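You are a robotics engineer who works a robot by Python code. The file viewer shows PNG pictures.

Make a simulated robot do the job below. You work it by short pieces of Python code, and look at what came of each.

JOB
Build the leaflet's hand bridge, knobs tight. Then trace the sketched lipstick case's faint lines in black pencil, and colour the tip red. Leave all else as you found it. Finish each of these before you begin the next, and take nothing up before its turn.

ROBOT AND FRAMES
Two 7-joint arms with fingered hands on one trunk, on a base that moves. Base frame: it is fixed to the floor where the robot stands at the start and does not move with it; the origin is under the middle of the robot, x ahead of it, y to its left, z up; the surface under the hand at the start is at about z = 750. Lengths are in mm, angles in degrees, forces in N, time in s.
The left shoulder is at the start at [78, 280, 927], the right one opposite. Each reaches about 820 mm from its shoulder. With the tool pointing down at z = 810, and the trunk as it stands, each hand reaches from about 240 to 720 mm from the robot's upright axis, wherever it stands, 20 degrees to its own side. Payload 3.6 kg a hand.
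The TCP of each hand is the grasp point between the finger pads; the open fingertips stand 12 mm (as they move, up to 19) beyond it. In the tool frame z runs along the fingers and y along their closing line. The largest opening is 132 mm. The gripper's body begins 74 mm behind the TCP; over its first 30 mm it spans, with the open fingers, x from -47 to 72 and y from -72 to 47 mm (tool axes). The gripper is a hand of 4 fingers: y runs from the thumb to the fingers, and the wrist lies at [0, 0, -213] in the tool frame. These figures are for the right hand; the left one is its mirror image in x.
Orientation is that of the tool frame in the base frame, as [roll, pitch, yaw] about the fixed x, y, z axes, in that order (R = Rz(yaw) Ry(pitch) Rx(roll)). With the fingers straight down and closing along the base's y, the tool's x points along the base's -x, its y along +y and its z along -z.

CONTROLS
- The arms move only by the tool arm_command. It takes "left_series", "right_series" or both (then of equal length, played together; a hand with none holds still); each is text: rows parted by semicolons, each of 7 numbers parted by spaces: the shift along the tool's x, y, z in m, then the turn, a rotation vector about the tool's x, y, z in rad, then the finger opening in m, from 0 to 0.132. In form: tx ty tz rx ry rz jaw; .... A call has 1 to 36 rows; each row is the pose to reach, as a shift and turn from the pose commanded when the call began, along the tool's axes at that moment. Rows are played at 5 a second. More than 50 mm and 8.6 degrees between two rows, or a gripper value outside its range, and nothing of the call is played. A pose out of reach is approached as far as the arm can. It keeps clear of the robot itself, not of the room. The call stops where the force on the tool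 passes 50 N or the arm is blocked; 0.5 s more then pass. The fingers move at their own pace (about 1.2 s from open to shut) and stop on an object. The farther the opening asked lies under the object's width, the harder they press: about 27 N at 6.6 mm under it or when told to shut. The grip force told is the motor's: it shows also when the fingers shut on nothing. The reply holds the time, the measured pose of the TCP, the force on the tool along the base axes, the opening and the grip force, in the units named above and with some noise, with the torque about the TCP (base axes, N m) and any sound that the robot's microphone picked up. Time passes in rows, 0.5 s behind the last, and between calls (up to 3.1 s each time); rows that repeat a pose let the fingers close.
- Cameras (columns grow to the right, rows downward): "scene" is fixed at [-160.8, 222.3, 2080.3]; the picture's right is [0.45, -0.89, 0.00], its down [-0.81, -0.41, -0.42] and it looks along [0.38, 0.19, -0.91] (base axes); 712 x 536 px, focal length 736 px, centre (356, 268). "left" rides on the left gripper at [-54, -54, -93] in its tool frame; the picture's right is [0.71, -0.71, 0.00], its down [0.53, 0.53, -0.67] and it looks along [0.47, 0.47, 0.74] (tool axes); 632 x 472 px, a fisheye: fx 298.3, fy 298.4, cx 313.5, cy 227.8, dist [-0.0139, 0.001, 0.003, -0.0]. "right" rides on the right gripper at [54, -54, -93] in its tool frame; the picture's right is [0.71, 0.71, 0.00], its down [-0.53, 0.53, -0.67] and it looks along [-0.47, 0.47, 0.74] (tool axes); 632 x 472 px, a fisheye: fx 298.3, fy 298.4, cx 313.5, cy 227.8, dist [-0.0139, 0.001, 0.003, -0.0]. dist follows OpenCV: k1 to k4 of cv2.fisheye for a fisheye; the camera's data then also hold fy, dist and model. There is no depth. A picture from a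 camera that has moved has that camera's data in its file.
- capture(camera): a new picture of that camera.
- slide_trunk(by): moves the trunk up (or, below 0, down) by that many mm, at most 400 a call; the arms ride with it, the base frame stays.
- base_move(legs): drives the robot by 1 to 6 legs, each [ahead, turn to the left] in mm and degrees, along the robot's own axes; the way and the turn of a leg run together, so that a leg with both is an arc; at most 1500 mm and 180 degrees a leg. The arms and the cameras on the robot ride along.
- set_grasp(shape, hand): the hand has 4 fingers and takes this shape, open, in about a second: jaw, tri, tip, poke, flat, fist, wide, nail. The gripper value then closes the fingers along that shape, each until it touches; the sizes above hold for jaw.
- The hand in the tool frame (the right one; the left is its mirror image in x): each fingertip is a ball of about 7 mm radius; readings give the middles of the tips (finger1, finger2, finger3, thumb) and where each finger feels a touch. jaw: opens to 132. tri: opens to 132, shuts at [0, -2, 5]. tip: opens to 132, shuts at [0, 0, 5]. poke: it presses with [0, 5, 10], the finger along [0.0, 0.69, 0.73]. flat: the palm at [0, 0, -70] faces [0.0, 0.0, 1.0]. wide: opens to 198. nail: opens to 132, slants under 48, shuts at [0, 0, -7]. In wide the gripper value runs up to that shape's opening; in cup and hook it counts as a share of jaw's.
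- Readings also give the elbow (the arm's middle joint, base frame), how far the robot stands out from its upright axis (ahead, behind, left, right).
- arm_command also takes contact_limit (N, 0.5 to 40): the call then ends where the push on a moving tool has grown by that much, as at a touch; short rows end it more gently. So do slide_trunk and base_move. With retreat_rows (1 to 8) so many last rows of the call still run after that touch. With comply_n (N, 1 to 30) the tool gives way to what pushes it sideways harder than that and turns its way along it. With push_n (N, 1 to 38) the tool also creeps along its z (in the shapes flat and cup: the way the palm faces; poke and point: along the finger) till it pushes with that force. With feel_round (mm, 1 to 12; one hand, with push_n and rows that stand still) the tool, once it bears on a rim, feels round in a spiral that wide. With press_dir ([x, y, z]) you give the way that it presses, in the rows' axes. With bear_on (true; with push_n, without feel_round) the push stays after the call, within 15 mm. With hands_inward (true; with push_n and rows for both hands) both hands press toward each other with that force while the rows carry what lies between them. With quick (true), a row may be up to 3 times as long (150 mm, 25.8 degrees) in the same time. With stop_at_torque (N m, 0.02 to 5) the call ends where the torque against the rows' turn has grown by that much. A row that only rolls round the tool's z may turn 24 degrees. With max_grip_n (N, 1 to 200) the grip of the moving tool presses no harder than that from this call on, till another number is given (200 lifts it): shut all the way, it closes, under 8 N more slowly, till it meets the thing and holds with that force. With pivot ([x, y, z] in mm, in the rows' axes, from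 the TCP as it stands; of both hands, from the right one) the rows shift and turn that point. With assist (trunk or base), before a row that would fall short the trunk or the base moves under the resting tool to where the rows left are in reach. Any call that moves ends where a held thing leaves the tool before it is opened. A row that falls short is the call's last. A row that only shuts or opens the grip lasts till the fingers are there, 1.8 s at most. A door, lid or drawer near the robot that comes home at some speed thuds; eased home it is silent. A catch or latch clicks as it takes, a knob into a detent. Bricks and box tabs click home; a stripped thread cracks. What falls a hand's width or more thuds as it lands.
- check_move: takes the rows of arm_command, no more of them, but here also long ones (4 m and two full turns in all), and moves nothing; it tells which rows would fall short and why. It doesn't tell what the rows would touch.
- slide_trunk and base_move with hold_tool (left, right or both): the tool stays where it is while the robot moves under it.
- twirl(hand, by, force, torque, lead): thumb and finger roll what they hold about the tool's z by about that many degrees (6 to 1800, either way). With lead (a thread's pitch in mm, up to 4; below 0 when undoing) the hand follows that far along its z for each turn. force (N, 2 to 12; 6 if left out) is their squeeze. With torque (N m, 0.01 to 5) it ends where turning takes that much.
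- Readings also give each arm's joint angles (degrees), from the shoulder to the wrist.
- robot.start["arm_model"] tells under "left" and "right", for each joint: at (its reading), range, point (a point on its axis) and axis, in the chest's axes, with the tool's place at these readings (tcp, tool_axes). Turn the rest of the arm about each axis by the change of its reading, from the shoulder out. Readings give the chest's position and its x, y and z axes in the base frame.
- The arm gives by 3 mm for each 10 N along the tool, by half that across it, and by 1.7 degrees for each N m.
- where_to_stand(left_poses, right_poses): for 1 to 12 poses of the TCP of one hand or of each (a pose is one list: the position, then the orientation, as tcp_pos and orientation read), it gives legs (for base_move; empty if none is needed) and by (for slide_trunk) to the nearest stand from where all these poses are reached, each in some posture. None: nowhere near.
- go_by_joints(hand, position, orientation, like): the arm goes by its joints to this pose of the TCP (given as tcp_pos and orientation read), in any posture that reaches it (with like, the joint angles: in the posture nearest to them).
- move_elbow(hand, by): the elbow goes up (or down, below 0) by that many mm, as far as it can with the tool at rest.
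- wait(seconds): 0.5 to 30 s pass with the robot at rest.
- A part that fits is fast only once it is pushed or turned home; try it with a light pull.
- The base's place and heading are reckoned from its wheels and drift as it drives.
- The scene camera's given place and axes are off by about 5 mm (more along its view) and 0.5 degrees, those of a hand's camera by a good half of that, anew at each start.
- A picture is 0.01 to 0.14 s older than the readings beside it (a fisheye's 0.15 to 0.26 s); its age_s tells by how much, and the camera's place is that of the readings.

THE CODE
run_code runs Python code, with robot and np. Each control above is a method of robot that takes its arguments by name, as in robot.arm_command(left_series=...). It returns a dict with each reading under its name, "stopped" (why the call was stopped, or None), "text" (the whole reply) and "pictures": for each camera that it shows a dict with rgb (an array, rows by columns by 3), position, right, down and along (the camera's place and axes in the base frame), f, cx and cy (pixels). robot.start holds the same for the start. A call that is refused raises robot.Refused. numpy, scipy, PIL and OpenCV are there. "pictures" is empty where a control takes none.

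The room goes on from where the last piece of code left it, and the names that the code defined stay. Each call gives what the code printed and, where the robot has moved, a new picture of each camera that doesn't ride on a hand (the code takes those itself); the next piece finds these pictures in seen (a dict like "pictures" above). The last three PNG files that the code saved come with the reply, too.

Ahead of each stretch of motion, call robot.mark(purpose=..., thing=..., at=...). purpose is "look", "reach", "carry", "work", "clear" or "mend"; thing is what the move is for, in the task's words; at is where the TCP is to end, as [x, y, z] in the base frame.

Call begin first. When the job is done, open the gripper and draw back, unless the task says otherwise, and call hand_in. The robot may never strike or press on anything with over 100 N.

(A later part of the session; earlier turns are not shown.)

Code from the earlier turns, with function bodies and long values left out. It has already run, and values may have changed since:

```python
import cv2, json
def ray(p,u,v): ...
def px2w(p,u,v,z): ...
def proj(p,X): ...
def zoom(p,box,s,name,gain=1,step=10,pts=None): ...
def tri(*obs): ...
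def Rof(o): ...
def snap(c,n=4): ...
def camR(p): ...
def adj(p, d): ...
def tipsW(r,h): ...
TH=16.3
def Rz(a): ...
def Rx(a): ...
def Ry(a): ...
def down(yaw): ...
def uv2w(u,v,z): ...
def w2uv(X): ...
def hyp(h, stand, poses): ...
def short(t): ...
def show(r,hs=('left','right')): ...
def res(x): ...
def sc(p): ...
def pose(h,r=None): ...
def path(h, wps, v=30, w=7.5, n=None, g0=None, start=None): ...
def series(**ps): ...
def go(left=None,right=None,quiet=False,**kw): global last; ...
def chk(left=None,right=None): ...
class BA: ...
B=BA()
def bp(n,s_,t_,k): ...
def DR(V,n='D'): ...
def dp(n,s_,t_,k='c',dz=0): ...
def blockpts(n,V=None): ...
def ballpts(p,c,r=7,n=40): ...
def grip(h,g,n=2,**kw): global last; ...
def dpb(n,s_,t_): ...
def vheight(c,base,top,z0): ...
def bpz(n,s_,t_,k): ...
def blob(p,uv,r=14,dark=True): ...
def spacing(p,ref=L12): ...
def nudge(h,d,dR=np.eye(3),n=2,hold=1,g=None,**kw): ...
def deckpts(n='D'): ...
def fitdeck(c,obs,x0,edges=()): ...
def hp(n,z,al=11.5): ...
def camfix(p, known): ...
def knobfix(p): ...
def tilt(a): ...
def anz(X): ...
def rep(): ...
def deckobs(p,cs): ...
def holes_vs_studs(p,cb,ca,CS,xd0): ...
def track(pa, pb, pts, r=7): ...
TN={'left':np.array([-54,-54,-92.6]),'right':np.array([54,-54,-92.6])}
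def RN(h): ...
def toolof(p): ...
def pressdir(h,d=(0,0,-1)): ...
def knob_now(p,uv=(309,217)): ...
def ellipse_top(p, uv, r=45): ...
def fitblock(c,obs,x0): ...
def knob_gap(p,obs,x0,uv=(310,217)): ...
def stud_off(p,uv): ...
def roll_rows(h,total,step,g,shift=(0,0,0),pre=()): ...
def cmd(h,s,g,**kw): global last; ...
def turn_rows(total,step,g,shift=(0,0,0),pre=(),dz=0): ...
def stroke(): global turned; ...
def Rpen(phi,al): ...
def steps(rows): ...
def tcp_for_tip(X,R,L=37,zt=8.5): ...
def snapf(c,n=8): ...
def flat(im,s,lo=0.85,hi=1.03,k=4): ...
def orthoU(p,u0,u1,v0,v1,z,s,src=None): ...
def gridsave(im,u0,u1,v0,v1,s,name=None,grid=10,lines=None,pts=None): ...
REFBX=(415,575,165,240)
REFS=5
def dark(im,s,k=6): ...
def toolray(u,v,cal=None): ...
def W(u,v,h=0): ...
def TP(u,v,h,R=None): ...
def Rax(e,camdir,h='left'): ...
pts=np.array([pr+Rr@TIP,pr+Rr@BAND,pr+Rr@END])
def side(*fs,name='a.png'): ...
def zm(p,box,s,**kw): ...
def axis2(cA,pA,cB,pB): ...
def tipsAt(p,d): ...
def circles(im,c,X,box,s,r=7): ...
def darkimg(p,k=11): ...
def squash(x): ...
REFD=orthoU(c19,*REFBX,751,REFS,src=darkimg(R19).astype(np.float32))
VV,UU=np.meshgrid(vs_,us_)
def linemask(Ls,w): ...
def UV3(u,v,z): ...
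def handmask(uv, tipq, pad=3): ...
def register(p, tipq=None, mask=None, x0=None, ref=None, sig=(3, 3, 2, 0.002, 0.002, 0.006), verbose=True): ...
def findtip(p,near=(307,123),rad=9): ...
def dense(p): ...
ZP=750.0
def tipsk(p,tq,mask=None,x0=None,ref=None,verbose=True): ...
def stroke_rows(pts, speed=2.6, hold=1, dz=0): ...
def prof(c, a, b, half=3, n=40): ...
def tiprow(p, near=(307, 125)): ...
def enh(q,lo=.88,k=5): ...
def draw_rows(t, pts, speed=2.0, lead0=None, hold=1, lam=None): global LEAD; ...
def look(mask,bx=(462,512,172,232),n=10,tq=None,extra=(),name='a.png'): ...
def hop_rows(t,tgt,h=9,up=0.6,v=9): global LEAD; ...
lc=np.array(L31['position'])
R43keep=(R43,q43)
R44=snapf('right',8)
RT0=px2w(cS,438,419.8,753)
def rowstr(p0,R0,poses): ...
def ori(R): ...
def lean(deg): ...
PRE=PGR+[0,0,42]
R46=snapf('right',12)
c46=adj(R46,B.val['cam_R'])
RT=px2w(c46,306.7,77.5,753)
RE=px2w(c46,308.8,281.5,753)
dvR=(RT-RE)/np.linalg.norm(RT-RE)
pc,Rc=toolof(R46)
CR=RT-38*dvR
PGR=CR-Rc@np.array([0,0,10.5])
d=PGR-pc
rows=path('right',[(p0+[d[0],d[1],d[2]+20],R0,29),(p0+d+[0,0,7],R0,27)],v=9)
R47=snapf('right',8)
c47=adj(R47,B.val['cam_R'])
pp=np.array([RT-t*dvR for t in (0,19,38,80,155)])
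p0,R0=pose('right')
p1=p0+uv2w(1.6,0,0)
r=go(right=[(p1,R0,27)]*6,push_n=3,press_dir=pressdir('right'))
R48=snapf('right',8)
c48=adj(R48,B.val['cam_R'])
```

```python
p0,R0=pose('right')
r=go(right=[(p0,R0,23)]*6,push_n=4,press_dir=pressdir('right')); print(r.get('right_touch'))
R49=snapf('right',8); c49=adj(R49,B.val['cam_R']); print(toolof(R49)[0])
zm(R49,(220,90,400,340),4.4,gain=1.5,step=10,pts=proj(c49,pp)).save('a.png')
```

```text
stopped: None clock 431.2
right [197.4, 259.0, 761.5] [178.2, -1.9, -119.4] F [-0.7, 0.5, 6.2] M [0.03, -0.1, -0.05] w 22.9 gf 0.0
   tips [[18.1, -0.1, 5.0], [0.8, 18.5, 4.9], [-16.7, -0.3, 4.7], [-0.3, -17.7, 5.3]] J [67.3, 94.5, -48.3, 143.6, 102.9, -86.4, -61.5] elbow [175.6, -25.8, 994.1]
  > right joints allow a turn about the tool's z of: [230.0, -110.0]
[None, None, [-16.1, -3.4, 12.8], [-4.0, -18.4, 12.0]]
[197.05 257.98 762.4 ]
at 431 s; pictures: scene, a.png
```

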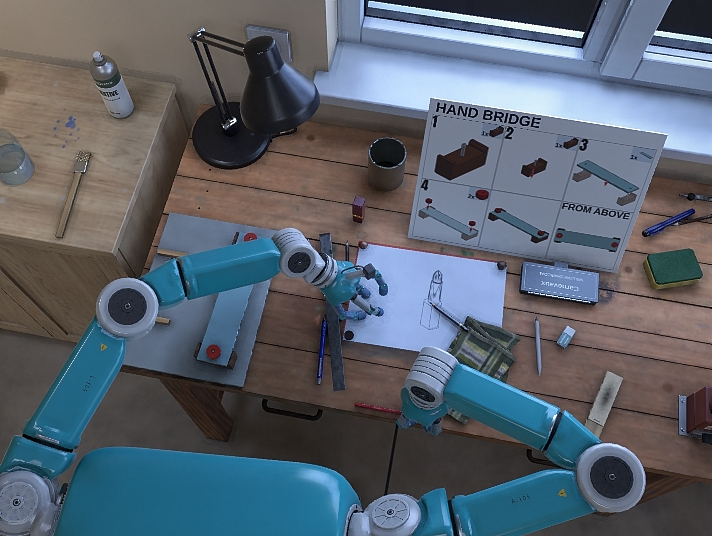

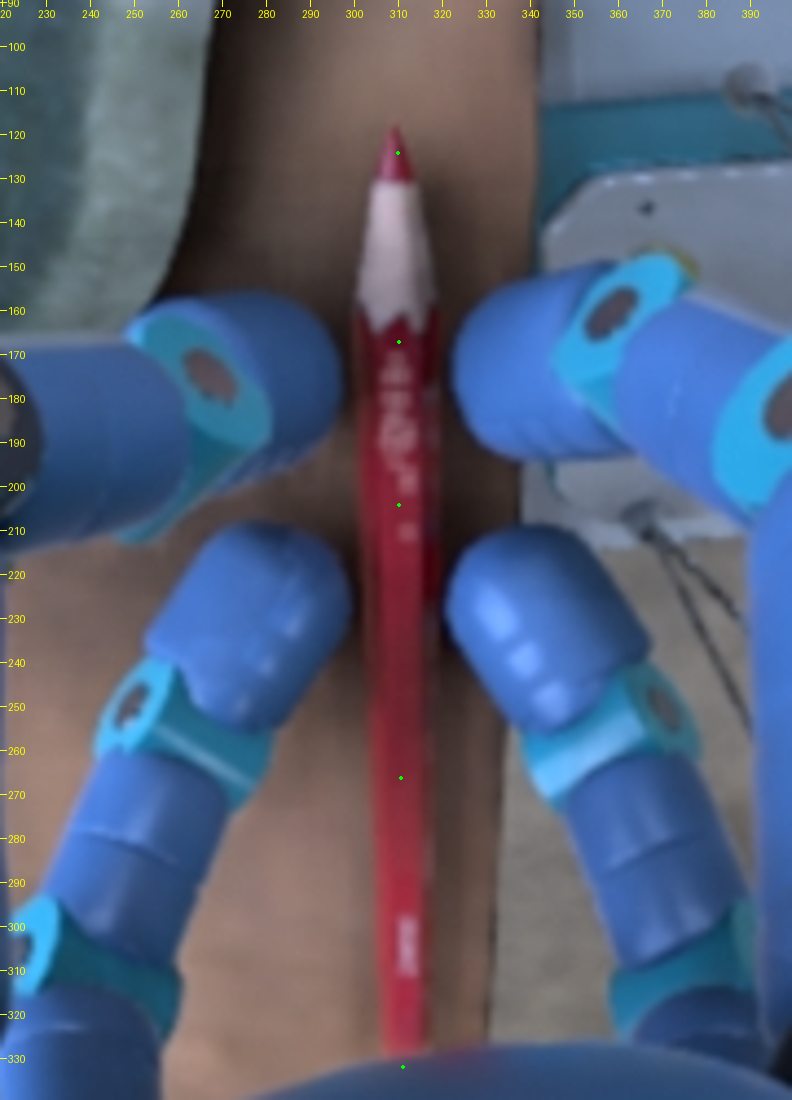

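```python
r=grip('right',0,3,push_n=3,press_dir=pressdir('right'),max_grip_n=7.5); print(r.get('right_touch'))
R50=snapf('right',8); c50=adj(R50,B.val['cam_R']); print(toolof(R50)[0])
zm(R50,(220,90,400,340),4.4,gain=1.5,step=10).save('a.png')
```

```text
stopped: None clock 432.3
right [197.2, 258.7, 761.5] [178.1, -2.0, -119.4] F [-0.3, -0.4, 0.8] M [-0.02, -0.01, -0.01] w 10.6 gf 5.4
   tips [[8.9, -0.1, 4.5], [-0.4, 9.2, 3.4], [-9.5, -0.5, 3.8], [-0.4, -10.2, 3.4]] J [67.3, 94.5, -48.3, 143.6, 103.1, -86.5, -61.5] elbow [175.6, -25.8, 994.1]
  > right joints allow a turn about the tool's z of: [230.0, -110.0]
[[5.6, -2.8, 6.6], [-3.1, 7.0, 7.2], [-7.5, 2.7, 6.7], [4.0, -6.5, 6.8]]
[197.15 258.35 762.03]
at 432 s; pictures: scene, a.png
```

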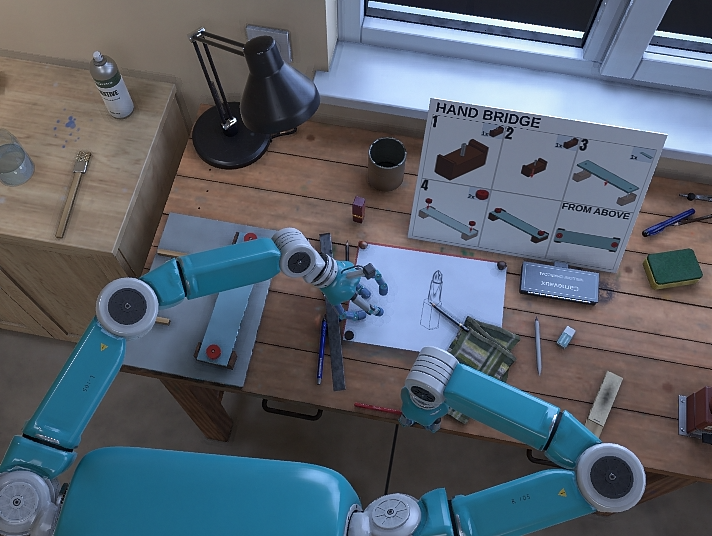

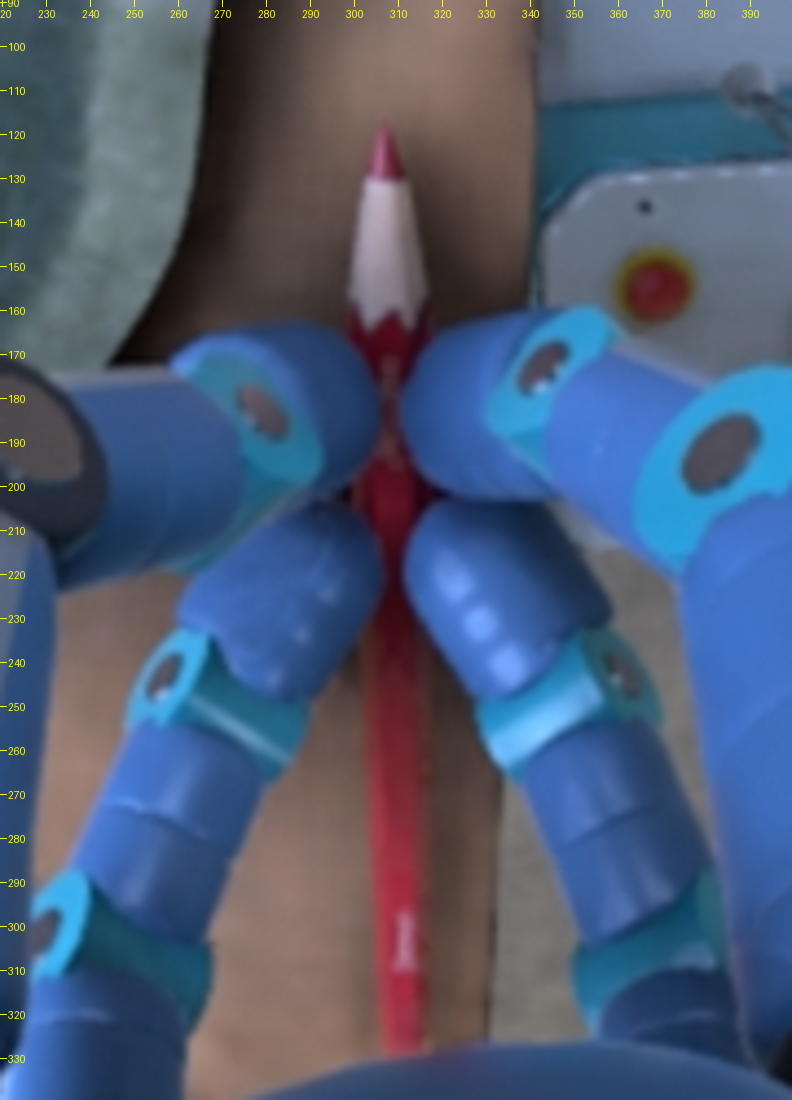

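```python
PGRASP_R=(toolof(R50)[0].copy(),pose('right')[1].copy(),pose('right')[0].copy())
o,d=toolray(306.9,118.3); TIP=o+d*(10.5-o[2])/d[2]; print(TIP); EAX=np.array([1,-1,0.])/2**.5
RD=Rpen(TH+270,41); Ra_=Rpen(TH+270,22)
p0,R0=pose('right')
rows=[(p0+uv2w(du,0,z),R0,0) for du,z in ((0.3,2),(1,6),(3,12),(7,20))]
rows+=path('right',[(TP(335,140,40,Ra_),Ra_,0),(TP(450,125,45),RD,0),(TP(535,160,35),RD,0),(TP(545,200,11),RD,0)],start=(rows[-1][0],R0),v=20,w=5)
print(len(rows),steps(rows))
chk(right=rows+[(TP(u,v,0),RD,0) for u,v in ((560,200),(531,209),(531,191))])
pl,Rl=pose('left'); LP=np.vstack([pl+np.array([[r_*np.cos(a),r_*np.sin(a),z] for r_,z in ((28,5),(40,-7),(55,-30),(45,-75),(50,-100)) for a in np.radians([0,90,180,270])])@Rl.T,lc])
for p,R,g in rows[3::2]:
    pe=np.array([p+R@(TIP-k*157*EAX) for k in np.linspace(0,1,20)])
    print(w2uv(pe[0]).round(0),w2uv(pe[-1]).round(0),'cam h',round((p+R@TN['right'])[2]-ZP),'left',round(np.linalg.norm(LP[:,None]-pe[None],axis=2).min()))
```

```text
[ 26.58 -27.37  10.5 ]
23 (np.float64(23.52107831850855), np.float64(4.964647849263658))
[26] every row is in reach
[268. 155. 771.] [270. 312. 771.] cam h 124 left 158
[285. 150. 778.] [287. 306. 795.] cam h 127 left 135
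[315. 143. 787.] [316. 294. 831.] cam h 126 left 104
[348. 137. 791.] [348. 280. 856.] cam h 119 left 82
[388. 131. 795.] [388. 266. 875.] cam h 114 left 73
[428. 126. 796.] [428. 251. 891.] cam h 105 left 77
[466. 125. 795.] [466. 243. 898.] cam h 97 left 79
[510. 137. 791.] [510. 256. 894.] cam h 94 left 85
[536. 162. 784.] [536. 281. 887.] cam h 87 left 77
[544. 194. 765.] [544. 312. 868.] cam h 68 left 56
at 432 s; pictures: scene
```

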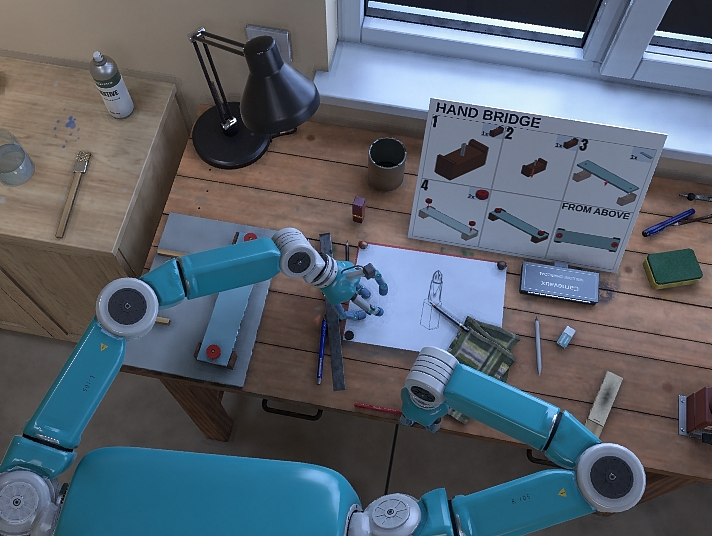

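```python
robot.mark(purpose='carry',thing='red pencil to the sketched tip',at=rows[-1][0].round(1).tolist())
r=go(right=rows[:6],max_grip_n=18); tch=r.get('right_touch'); print(tch)
R51=snapf('right',4)
ok=r['stopped'] is None and tch and all(a is not None for a in tch) and max(a[2] for a in tch)<10.5
if ok:
    rest=path('right',[(TP(335,140,40,Ra_),Ra_,0),(TP(450,125,45),RD,0),(TP(535,160,35),RD,0),(TP(545,200,11),RD,0)],v=20,w=5)
    r=go(right=rest+[rest[-1]]); print(r.get('right_touch'),r['left_ft_force'])
R52=snapf('right',16)
side(zm(R51,(250,90,370,340),3,gain=1.3,step=20),zm(R52,(190,20,440,340),2.35,gain=1.2,step=20).resize((587,750)))
```

```text
stopped: None clock 434.0
right [219.6, 259.0, 792.7] [173.9, 2.7, -119.3] F [-0.5, 0.2, -0.4] M [-0.01, 0.0, 0.0] w 9.2 gf 16.5
   tips [[8.0, 1.1, 3.8], [-0.4, 9.2, 3.4], [-9.5, -0.5, 3.8], [0.3, -8.5, 3.8]] J [67.1, 99.9, -44.8, 137.5, 110.8, -82.7, -71.9] elbow [153.0, -39.2, 1012.4]
  > right joints allow a turn about the tool's z of: [240.0, -100.0]
[[6.1, -2.2, 8.8], [-3.9, 6.8, 9.0], [-7.9, 2.9, 10.0], [3.0, -7.3, 8.2]]
stopped: None clock 438.6
right [463.1, 364.1, 795.8] [149.0, 27.6, -126.6] F [-0.3, 0.5, 0.0] M [-0.01, 0.03, 0.02] w 9.3 gf 17.7
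   tips [[8.0, 1.1, 3.8], [-0.4, 9.2, 3.4], [-9.1, 0.0, 4.1], [-0.2, -8.6, 4.4]] J [74.9, 67.7, -51.9, 68.9, 122.6, -80.6, -114.2] elbow [257.3, 74.9, 932.1]
  > right joints allow a turn about the tool's z of: [300.0, -60.0]
[[6.1, -3.4, 8.8], [-3.0, 6.0, 9.6], [-7.0, 3.0, 10.2], [2.6, -6.8, 8.6]] [-0.8, 0.2, 3.7]
at 439 s; pictures: scene, a.png
```

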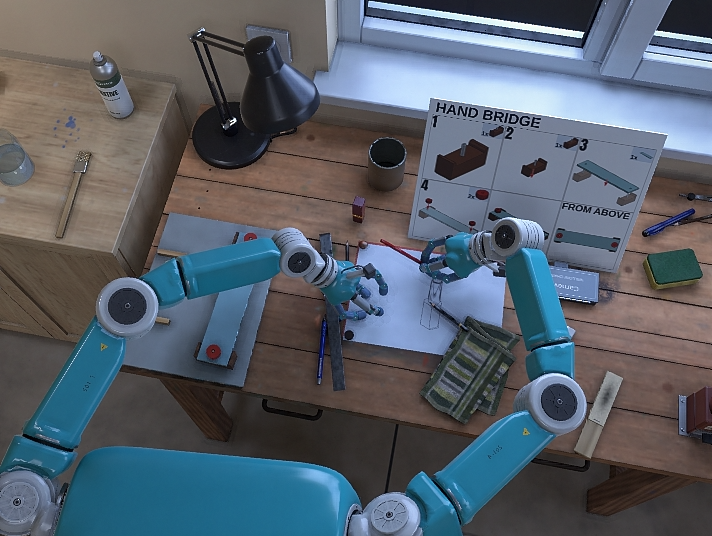

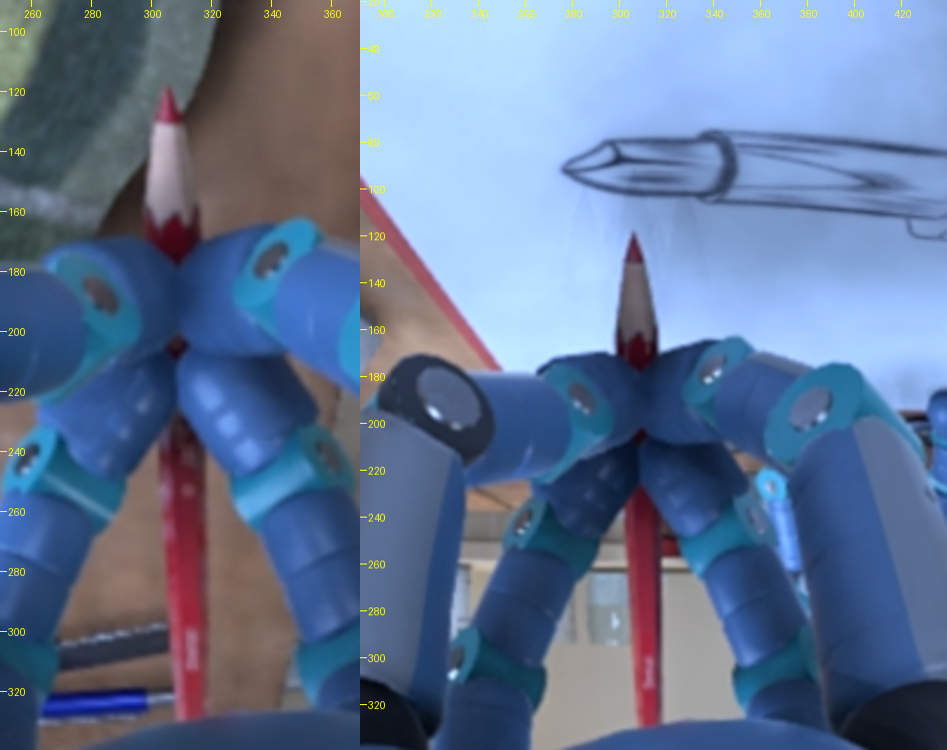

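```python
R43,q43=R43keep
REFD_OLD=REFD; REFD=orthoU(q43,*REFBX,ZP,REFS,src=darkimg(R43).astype(np.float32))
MK2=((UU>494)&(UU<564)&(VV>185)&(VV<216))|((UU>470)&(UU<497)&(VV>209)&(VV<223))
def handmask(uv,tipq,pad=3):
    x,y=uv[:,0],uv[:,1]; w=np.clip((y-tipq[1])*0.27,0,10)+pad
    return (y>2)&(y<160)&(np.hypot(x-313.5,y-227.8)<325)&~((y>tipq[1]-pad)&(abs(x-tipq[0])<w))
q44=register(R44,(307,125),mask=MK2)
q52=register(R52,(305.5,118.5),mask=MK2)
POLY=np.array([(532.6,206.5),(534.5,208.3),(545,208.4),(550,207.4),(554,205.6),(557,203.2),(559,200.6),(557.5,198.2),(554.5,195.6),(551.3,192.2),(545,191.9),(536,191.6),(533.6,192.8),(532,197),(531.6,202)])
bx=(526,566,184,218); s=17
side(gridsave(orthoU(q44,*bx,ZP,s)*1.1,*bx,s,grid=5,lines=[np.vstack([POLY,POLY[:1]])]),gridsave(orthoU(q52,*bx,ZP,s)*1.15,*bx,s,grid=5,lines=[np.vstack([POLY,POLY[:1]])]))
o,d=toolray(305.5,118.5); TIP=o+d*(11.5-o[2])/d[2]; print(TIP)
def tip3(q,tq=(305.5,118.5)): return w2uv(np.array(q['position'])+ray(q,*tq)*np.linalg.norm(TIP-toolray(*tq)[0]))
print('tip by picture',tip3(q52).round(1),'by reading',w2uv(pose('right')[0]+pose('right')[1]@TIP).round(1))
```

```text
reg [-0.98  1.3   0.55] [0.   0.01 0.27] ncc 0.98
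reg [-1.1   1.19  1.38] [-0.04  0.02  0.25] ncc 0.95
[ 25.86 -27.43  11.5 ]
tip by picture [547.4 200.1 762.7] by reading [547.9 198.3 762.6]
at 439 s; pictures: a.png
```

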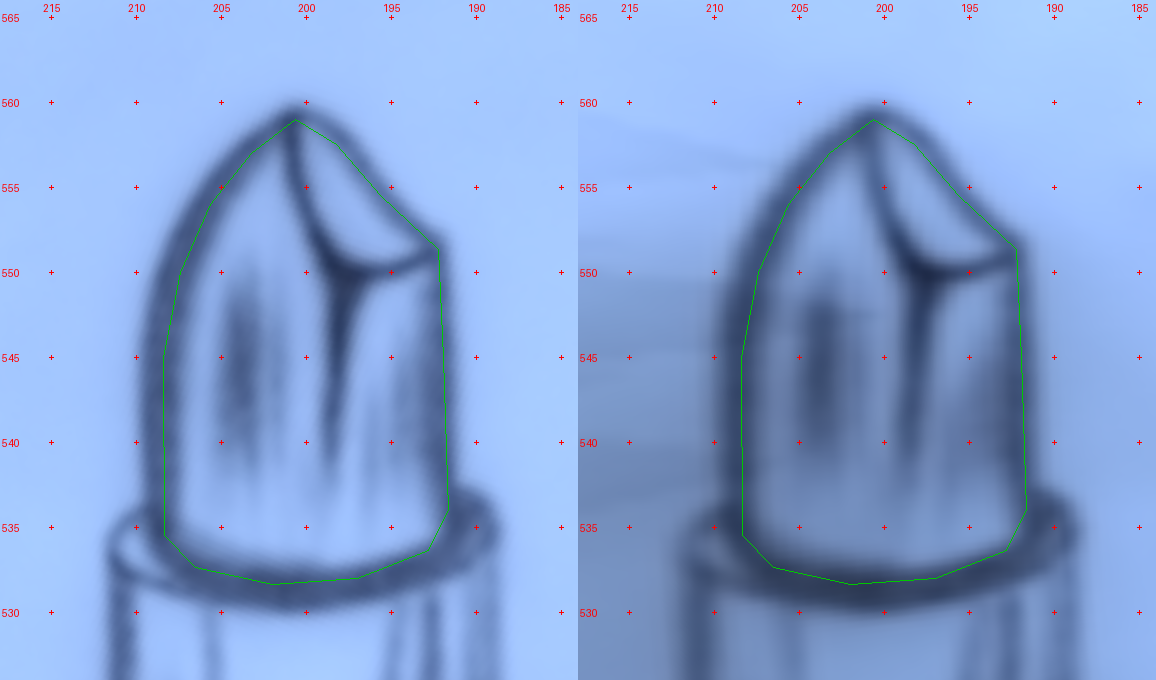

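```python
p0,R0=pose('right'); h0=12.7; dU,dV=-2.0,3.5
hs=[11,8.5,6,4.2]+list(np.arange(3,-4.5,-0.8))
rows=[(p0+uv2w(dU,dV,0)*min(1,(i+1)/3)+[0,0,h-h0],R0,0) for i,h in enumerate(hs)]
robot.mark(purpose='work',thing='colour the tip red',at=(p0+uv2w(dU,dV,-h0)).round(1).tolist())
r=go(right=rows,contact_limit=1.0); print(r.get('right_touch'),r['left_ft_force'])
TQ=(305.6,118.8)
def lookR(mask=None,n=10,tq=None,extra=(),name='a.png',x0=(-1.1,1.2,1,0,0,.004)):
    tq=tq or TQ; p=snapf('right',n); q=register(p,tq,mask=MK2 if mask is None else mask,x0=x0); t=w2uv(px2w(q,tq[0],tq[1]+.5,ZP))[:2]
    print('tip in the sketch',t.round(1),'| 3d',tip3(q,tq).round(1))
    bx=(526,566,184,218); s=16; A=gridsave(orthoU(q,*bx,ZP,s)*1.3,*bx,s,grid=5,pts=[t]+list(extra),lines=[np.vstack([POLY,POLY[:1]])])
    Z=zm(p,(255,85,365,160),8.5,step=10,gain=1.3).resize((939,640)); side(Z,A,name=name); return p,q,t
R53,q53,t=lookR()
```

```text
stopped: stopped in row 11 (right hand): the force on the tool changed by as much as was asked; the commanded pose now lies on the row's line, as far along as the tool got clock 441.2
right [460.6, 368.4, 781.8] [149.0, 27.4, -126.4] F [-0.8, -0.1, 0.2] M [0.0, 0.02, -0.01] w 9.4 gf 17.9
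   tips [[8.0, 1.1, 3.8], [-0.4, 9.2, 3.4], [-9.1, 0.0, 4.1], [0.2, -7.6, 3.1]] J [73.5, 67.3, -51.7, 70.0, 122.0, -79.2, -114.1] elbow [256.3, 75.1, 925.1]
  > right joints allow a turn about the tool's z of: [300.0, -60.0]
  > stopped in row 11 (right hand): the force on the tool changed by as much as was asked; the commanded pose now lies on the row's line, as far along as the tool got
[[6.1, -3.5, 8.9], [-2.9, 6.8, 9.0], [-6.8, 2.9, 10.7], [3.1, -6.8, 7.9]] [0.0, 0.5, 3.8]
reg [0.4  0.51 0.1 ] [-0.08  0.05  0.08] ncc 0.92
tip in the sketch [545.9 205.6] | 3d [545.8 204.5 750.4]
at 441 s; pictures: scene, a.png
```

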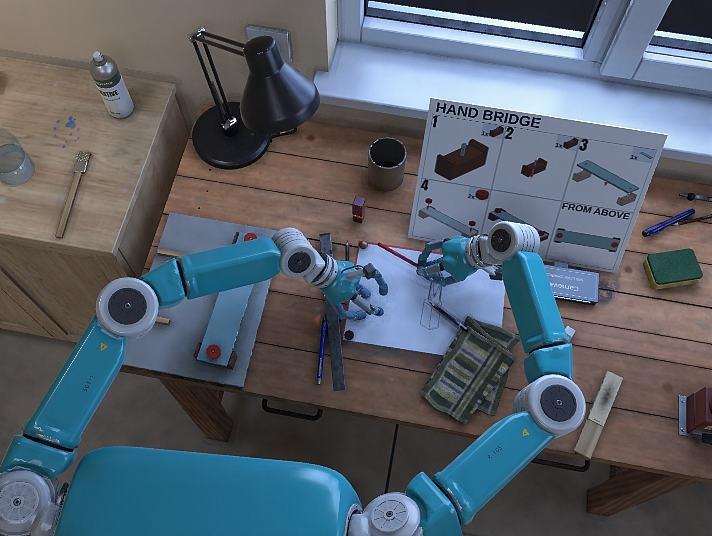

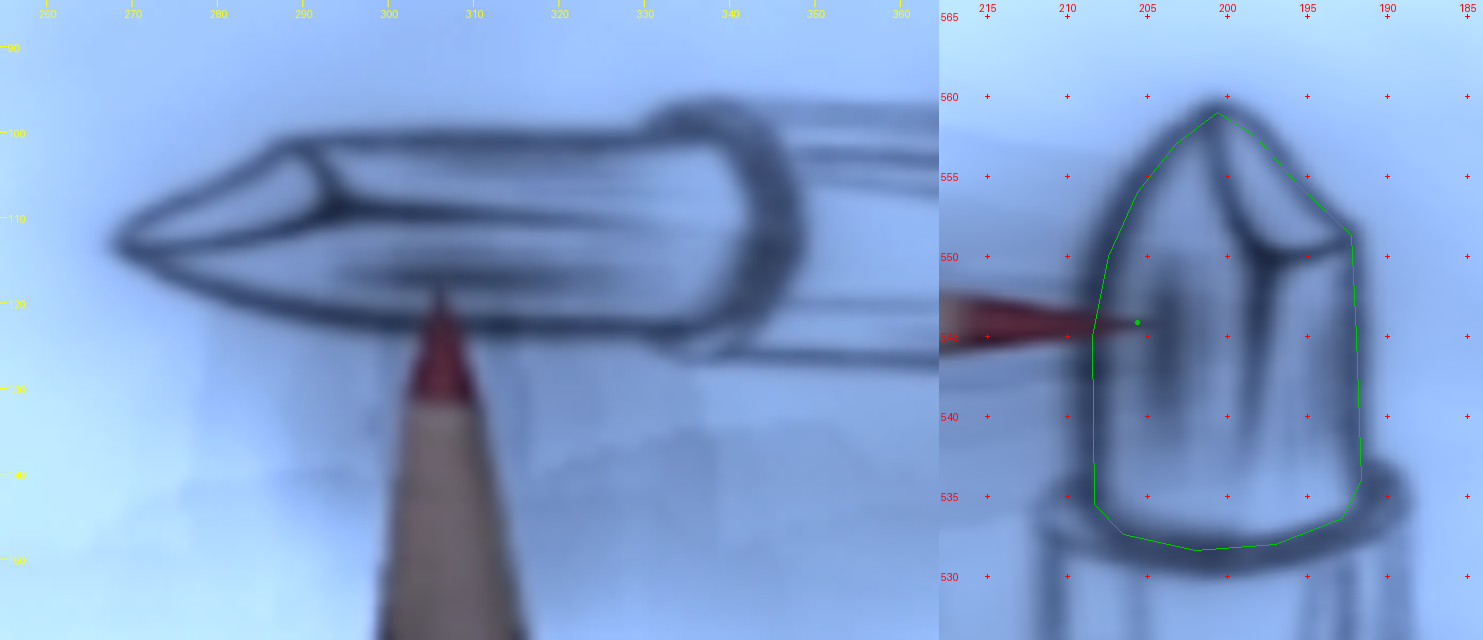

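```python
t=np.array([545.8,205.2]); LEAD=np.array([-0.2,0.3])
seg=[(543,207.2),(535,207.2),(533.5,205.8),(532.7,202),(533,197),(534.4,193.8)]
rows=[(*pose('right'),0)]*2+draw_rows(t,seg,speed=2.2)
r=go(right=rows,push_n=1.8,press_dir=pressdir('right')); print(r.get('right_touch'),r['left_ft_force'])
R54,q54,t=lookR(extra=seg)
```

```text
stopped: None clock 445.4
right [453.7, 352.7, 782.0] [148.6, 27.7, -126.7] F [-0.7, -0.5, 1.7] M [-0.05, 0.0, -0.01] w 9.5 gf 18.2
   tips [[8.0, 1.1, 3.8], [-0.4, 9.2, 3.4], [-9.1, 0.0, 4.1], [0.2, -7.6, 3.1]] J [71.0, 69.7, -50.1, 72.4, 122.9, -79.1, -114.6] elbow [249.1, 61.8, 926.0]
  > right joints allow a turn about the tool's z of: [310.0, -60.0]
[[7.0, -3.0, 8.3], [-3.4, 6.5, 9.1], [-6.7, 3.3, 9.8], [2.8, -7.6, 8.2]] [0.5, -0.8, 4.4]
reg [3.98 2.51 0.21] [-0.16 -0.2   0.9 ] ncc 0.84
tip in the sketch [537.4 192.8] | 3d [537.5 193.1 749.6]
at 445 s; pictures: scene, a.png
```

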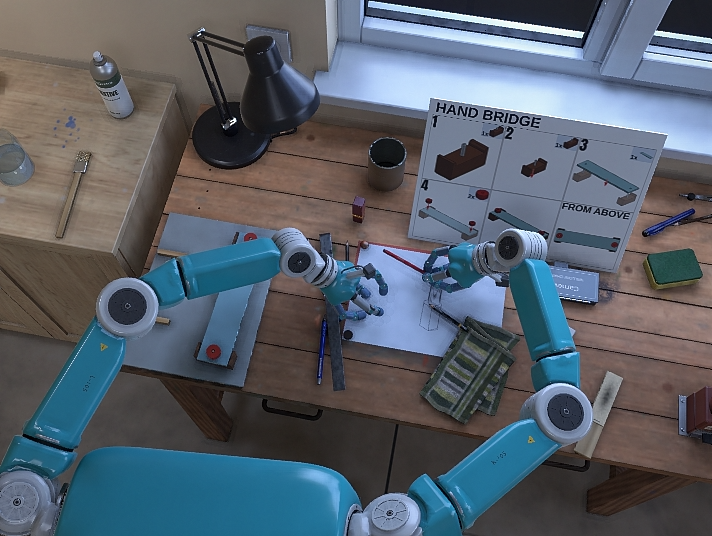

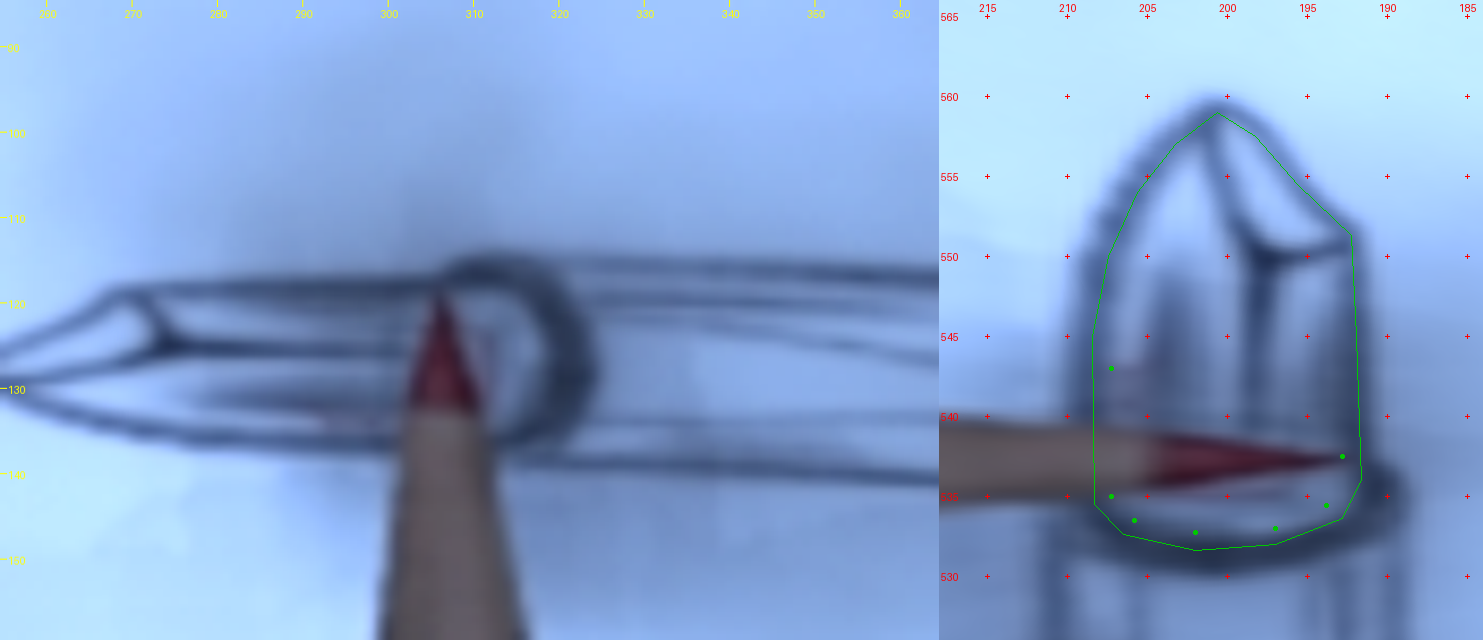

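```python
def redness(im): im=im.astype(np.float32); return (im[...,0]-im[...,1]*0.82)/(im.mean(-1)+1)
robot.mark(purpose='work',thing='hold the sheet still',at=pose('left')[0].tolist())
r=grip('left',44,7,push_n=12,press_dir=pressdir('left'),bear_on=True); print(r.get('left_touch')); show(r,('right',))
R55,q55,t=lookR(x0=q54['x'])
bx=(526,566,184,218); s=16
rd=redness(orthoU(q55,*bx,ZP,s)); print(np.percentile(rd,[5,50,95]))
L55=snapf('left',8)
side(gridsave(np.clip((rd-np.median(rd))/0.15+.2,0,1),*bx,s,grid=5,lines=[np.vstack([POLY,POLY[:1]])]),zm(L55,(60,0,560,320),2,gain=1.2,step=50),name='b.png')
```

```text
stopped: None clock 447.1
left [351.1, 434.1, 777.0] [-147.5, 28.3, 159.6] F [-0.6, 0.9, 11.9] M [0.17, -0.04, 0.01] w 44.0 gf 0.0
   tips [[-27.1, 0.0, 5.4], [-0.6, 27.9, 4.9], [28.3, -0.2, 4.3], [0.1, -28.3, 5.1]] J [111.1, 9.8, -91.8, 53.6, 137.9, -45.2, 88.6] elbow [80.3, 739.0, 981.2]
  > left joints allow a turn about the tool's z of: [270.0, -80.0]
[None, [3.5, 34.2, 9.3], [33.1, 4.4, 9.2], None]
stopped: None clock 447.1
right [453.3, 353.0, 781.9] [148.6, 27.7, -126.6] F [-0.4, 0.3, 3.0] M [-0.02, 0.02, 0.0] w 9.5 gf 18.3
   tips [[8.0, 1.1, 3.8], [-0.4, 9.2, 3.4], [-9.1, 0.0, 4.1], [0.2, -7.6, 3.1]] J [71.0, 69.7, -50.2, 72.4, 122.9, -79.1, -114.6] elbow [247.5, 61.1, 921.6]
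  > left joints allow a turn about the tool's z of: [270.0, -80.0]
reg [4.54 2.67 0.18] [-0.21 -0.2   1.07] ncc 0.84
tip in the sketch [537.5 193.1] | 3d [537.5 193.5 749.5]
[-0.05 -0.01  0.22]
at 447 s; pictures: scene, a.png, b.png
```

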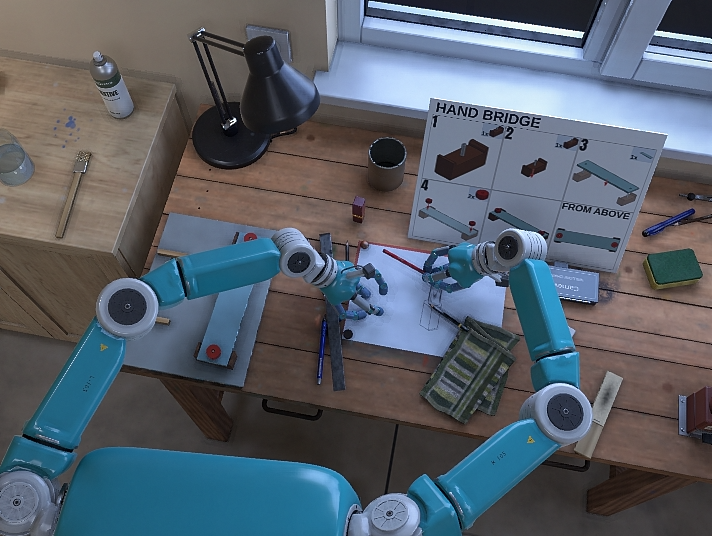

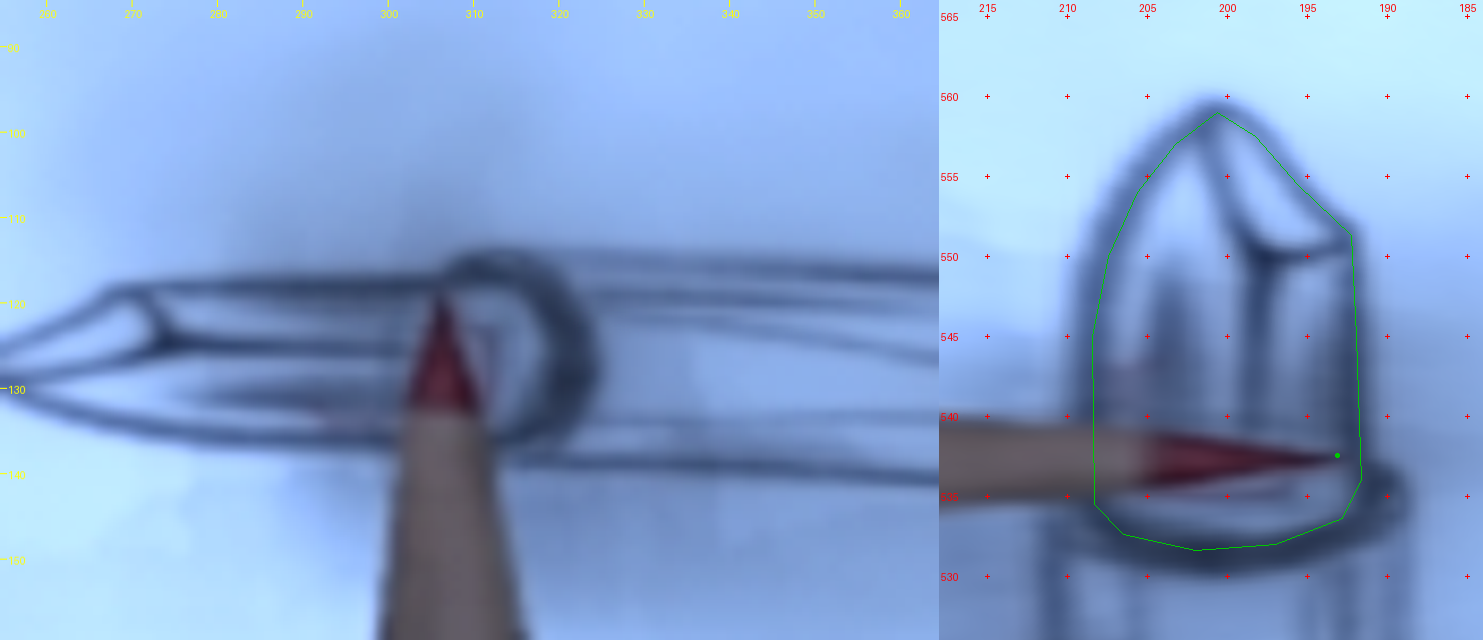

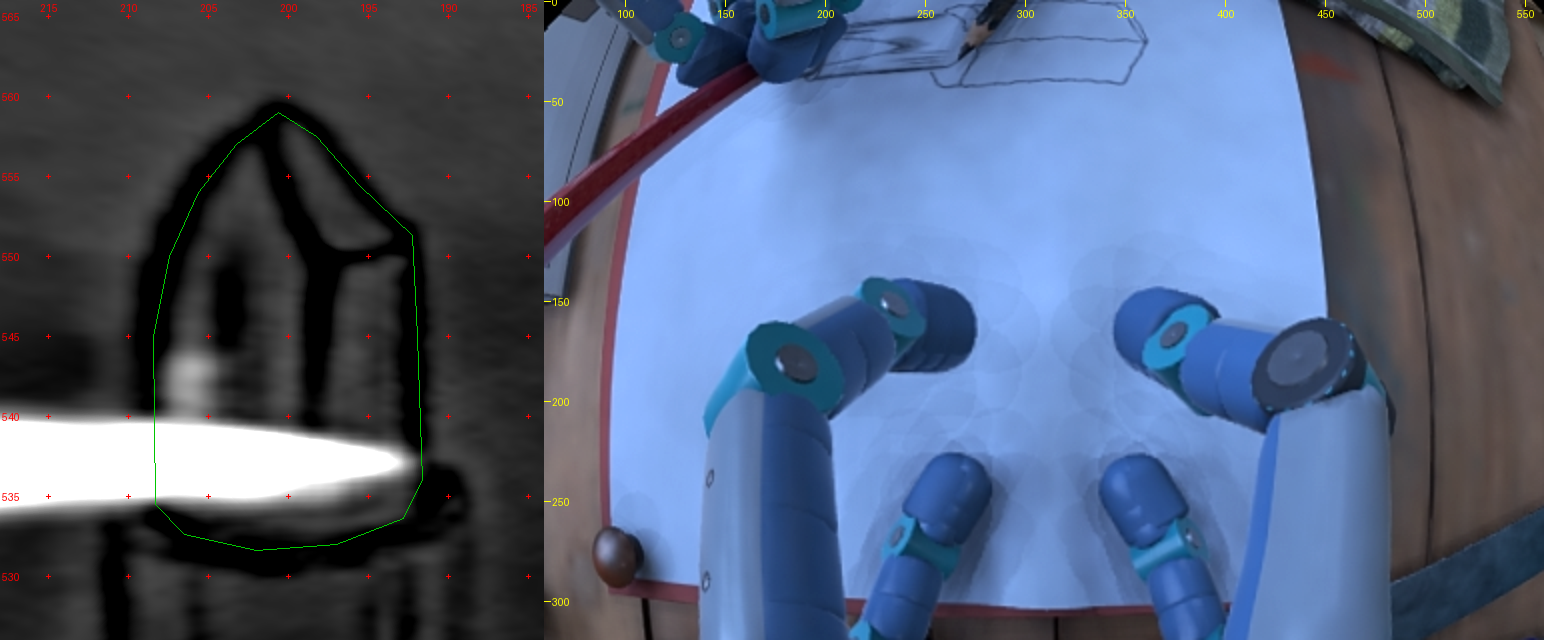

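```python
from matplotlib.path import Path as MPath
def span(poly,a,dirv,inset):
    # chord of poly along dirv at offset a (measured along the normal), shortened by inset from the outline
    dirv=np.array(dirv,float); dirv/=np.linalg.norm(dirv); nn=np.array([dirv[1],-dirv[0]]); c=np.array([545.,200.])
    s_=np.arange(-25,25,.05); P=c+nn*(a-c@nn)+dirv*s_[:,None]; pc=poly.astype(np.float32).reshape(-1,1,2)
    ok=np.array([cv2.pointPolygonTest(pc,(float(x),float(y)),True)>=inset for x,y in P])
    return (P[ok][0],P[ok][-1]) if ok.any() else None
def hatch_pts(offs,dirv,first,inset=0.7,lam=1.1,prof=(.5,1,1)):
    dirv=np.array(dirv,float); dirv/=np.linalg.norm(dirv); out=[]; sg=first; ch=[span(POLY,a,dirv,inset) for a in offs]; ch=[c for c in ch if c]
    for i,(a,b) in enumerate(ch):
        if sg<0: a,b=b,a
        a=a-sg*dirv*lam; b=b+sg*dirv*lam
        if i==0: out.append(a)
        L=np.linalg.norm(b-a); pr=prof if L>9 else (1,1)
        pts=[a+(b-a)*k for k in pr]
        if i+1<len(ch): nx=ch[i+1][1 if sg>0 else 0]+sg*dirv*lam; pts[-1]=nx
        out+=pts; sg=-sg
    return np.array(out),sg
def run_pts(t,pts,yaw=0.,push=2.0,pre=(),hold=0):
    p0,R0=pose('right'); c0=t+LEAD; Rk=Rz(-np.degrees(yaw))[:2,:2]
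    rows=[(p0+uv2w(*(Rk@(c-c0)),0),R0,0) for c in list(pre)+list(pts)]; rows+=[rows[-1]]*hold
    print(len(rows),'rows'); r=go(right=rows,push_n=push,press_dir=pressdir('right'),quiet=True)
    print(r['stopped'],r['clock'],'F',r['right_ft_force'],'gf',r['right_gripper_force'],'touch z',[a and a[2] for a in r.get('right_touch',[])],'left',r['left_ft_force']); return r
def redview(q,name='b.png',s=16,bx=(526,566,184,218)):
    im=orthoU(q,*bx,ZP,s); rd=redness(im); side(gridsave(im*1.3,*bx,s,grid=5),gridsave(np.clip(rd/0.45+.1,0,1),*bx,s,grid=5,lines=[np.vstack([POLY,POLY[:1]])]),name=name)
t=np.array([537.3,192.9]); LEAD=np.array([0.4,-1.0])
pts,sg=hatch_pts(np.arange(533,538.1,.5),(0,1),+1); print(pts.round(1).tolist())
robot.mark(purpose='work',thing='colour the tip red',at=pose('right')[0].tolist())
r=run_pts(t,pts,q55['x'][5],pre=[(534.6,193.2)]); LASTC=pts[-1]
MK3=MK2&~((UU>531)&(UU<540)&(VV>192.5)&(VV<207.5))
R56,q56,t=lookR(MK3,x0=q55['x']); print('commanded',LASTC); redview(q56)
```

```text
Traceback (most recent call last):
  File "code161", line 1, in <module>
    from matplotlib.path import Path as MPath
ModuleNotFoundError: No module named 'matplotlib'
at 447 s; pictures: none, as the robot has not moved
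```

```python
def span(poly,a,dirv,inset):
    dirv=np.array(dirv,float); dirv/=np.linalg.norm(dirv); nn=np.array([dirv[1],-dirv[0]]); c=np.array([545.,200.])
    s_=np.arange(-25,25,.05); P=c+nn*(a-c@nn)+dirv*s_[:,None]; pc=poly.astype(np.float32).reshape(-1,1,2)
    ok=np.array([cv2.pointPolygonTest(pc,(float(x),float(y)),True)>=inset for x,y in P])
    return (P[ok][0],P[ok][-1]) if ok.any() else None
def hatch_pts(offs,dirv,first,inset=0.7,lam=1.1,prof=(.5,1,1)):
    dirv=np.array(dirv,float); dirv/=np.linalg.norm(dirv); out=[]; sg=first; ch=[span(POLY,a,dirv,inset) for a in offs]; ch=[c for c in ch if c]
    for i,(a,b) in enumerate(ch):
        if sg<0: a,b=b,a
        a=a-sg*dirv*lam; b=b+sg*dirv*lam
        if i==0: out.append(a)
        L=np.linalg.norm(b-a); pr=prof if L>9 else (1,1)
        pts=[a+(b-a)*k for k in pr]
        if i+1<len(ch): nx=ch[i+1][1 if sg>0 else 0]+sg*dirv*lam; pts[-1]=nx
        out+=pts; sg=-sg
    return np.array(out),sg
def run_pts(t,pts,yaw=0.,push=2.0,pre=(),hold=0):
    p0,R0=pose('right'); c0=t+LEAD; Rk=Rz(-np.degrees(yaw))[:2,:2]
    rows=[(p0+uv2w(*(Rk@(np.array(c)-c0)),0),R0,0) for c in list(pre)+list(pts)]; rows+=[rows[-1]]*hold
    print(len(rows),'rows'); r=go(right=rows,push_n=push,press_dir=pressdir('right'),quiet=True)
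    print(r['stopped'],r['clock'],'F',r['right_ft_force'],'gf',r['right_gripper_force'],'touch z',[a and a[2] for a in r.get('right_touch',[])],'left',r['left_ft_force']); return r
def redview(q,name='b.png',s=16,bx=(526,566,184,218)):
    im=orthoU(q,*bx,ZP,s); rd=redness(im); side(gridsave(im*1.3,*bx,s,grid=5),gridsave(np.clip(rd/0.45+.1,0,1),*bx,s,grid=5,lines=[np.vstack([POLY,POLY[:1]])]),name=name)
t=np.array([537.3,192.9]); LEAD=np.array([0.4,-1.0])
pts,sg=hatch_pts(np.arange(533.2,538.3,.5),(0,1),+1); print(pts.round(1).tolist())
assert pts[:,0].min()>532 and pts[:,0].max()<539 and pts[:,1].min()>190 and pts[:,1].max()<210 and len(pts)<36
robot.mark(purpose='work',thing='colour the tip red',at=pose('right')[0].tolist())
r=run_pts(t,pts,q55['x'][5],pre=[(534.6,193.2)]); LASTC=pts[-1]
MK3=MK2&~((UU>531)&(UU<540)&(VV>192.5)&(VV<207.5))
R56,q56,t=lookR(MK3,x0=q55['x']); print('commanded',LASTC); redview(q56)
```

```text
[[533.2, 194.8], [533.2, 200.9], [533.2, 207.1], [533.7, 207.7], [533.7, 200.6], [533.7, 193.5], [534.2, 192.2], [534.2, 200.2], [534.2, 208.2], [534.7, 208.6], [534.7, 200.3], [534.7, 192.0], [535.2, 191.7], [535.2, 200.2], [535.2, 208.7], [535.7, 208.7], [535.7, 200.1], [535.7, 191.5], [536.2, 191.3], [536.2, 200.0], [536.2, 208.7], [536.7, 208.7], [536.7, 200.0], [536.7, 191.3], [537.2, 191.3], [537.2, 200.0], [537.2, 208.7], [537.7, 208.7], [537.7, 200.0], [537.7, 191.3], [538.2, 191.3], [538.2, 200.0], [538.2, 208.7], [538.2, 208.7]]
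35 rows
None 454.7 F [0.5, -0.2, 2.8] gf 17.7 touch z [8.7, 8.9, 9.9, 7.4] left [-0.6, -0.1, 11.0]
reg [ 0.15 -0.29  0.77] [-0.1  -0.09  0.3 ] ncc 0.9
tip in the sketch [535.6 207. ] | 3d [535.6 208.3 749.1]
commanded [538.2 208.7]
at 455 s; pictures: scene, a.png, b.png
```

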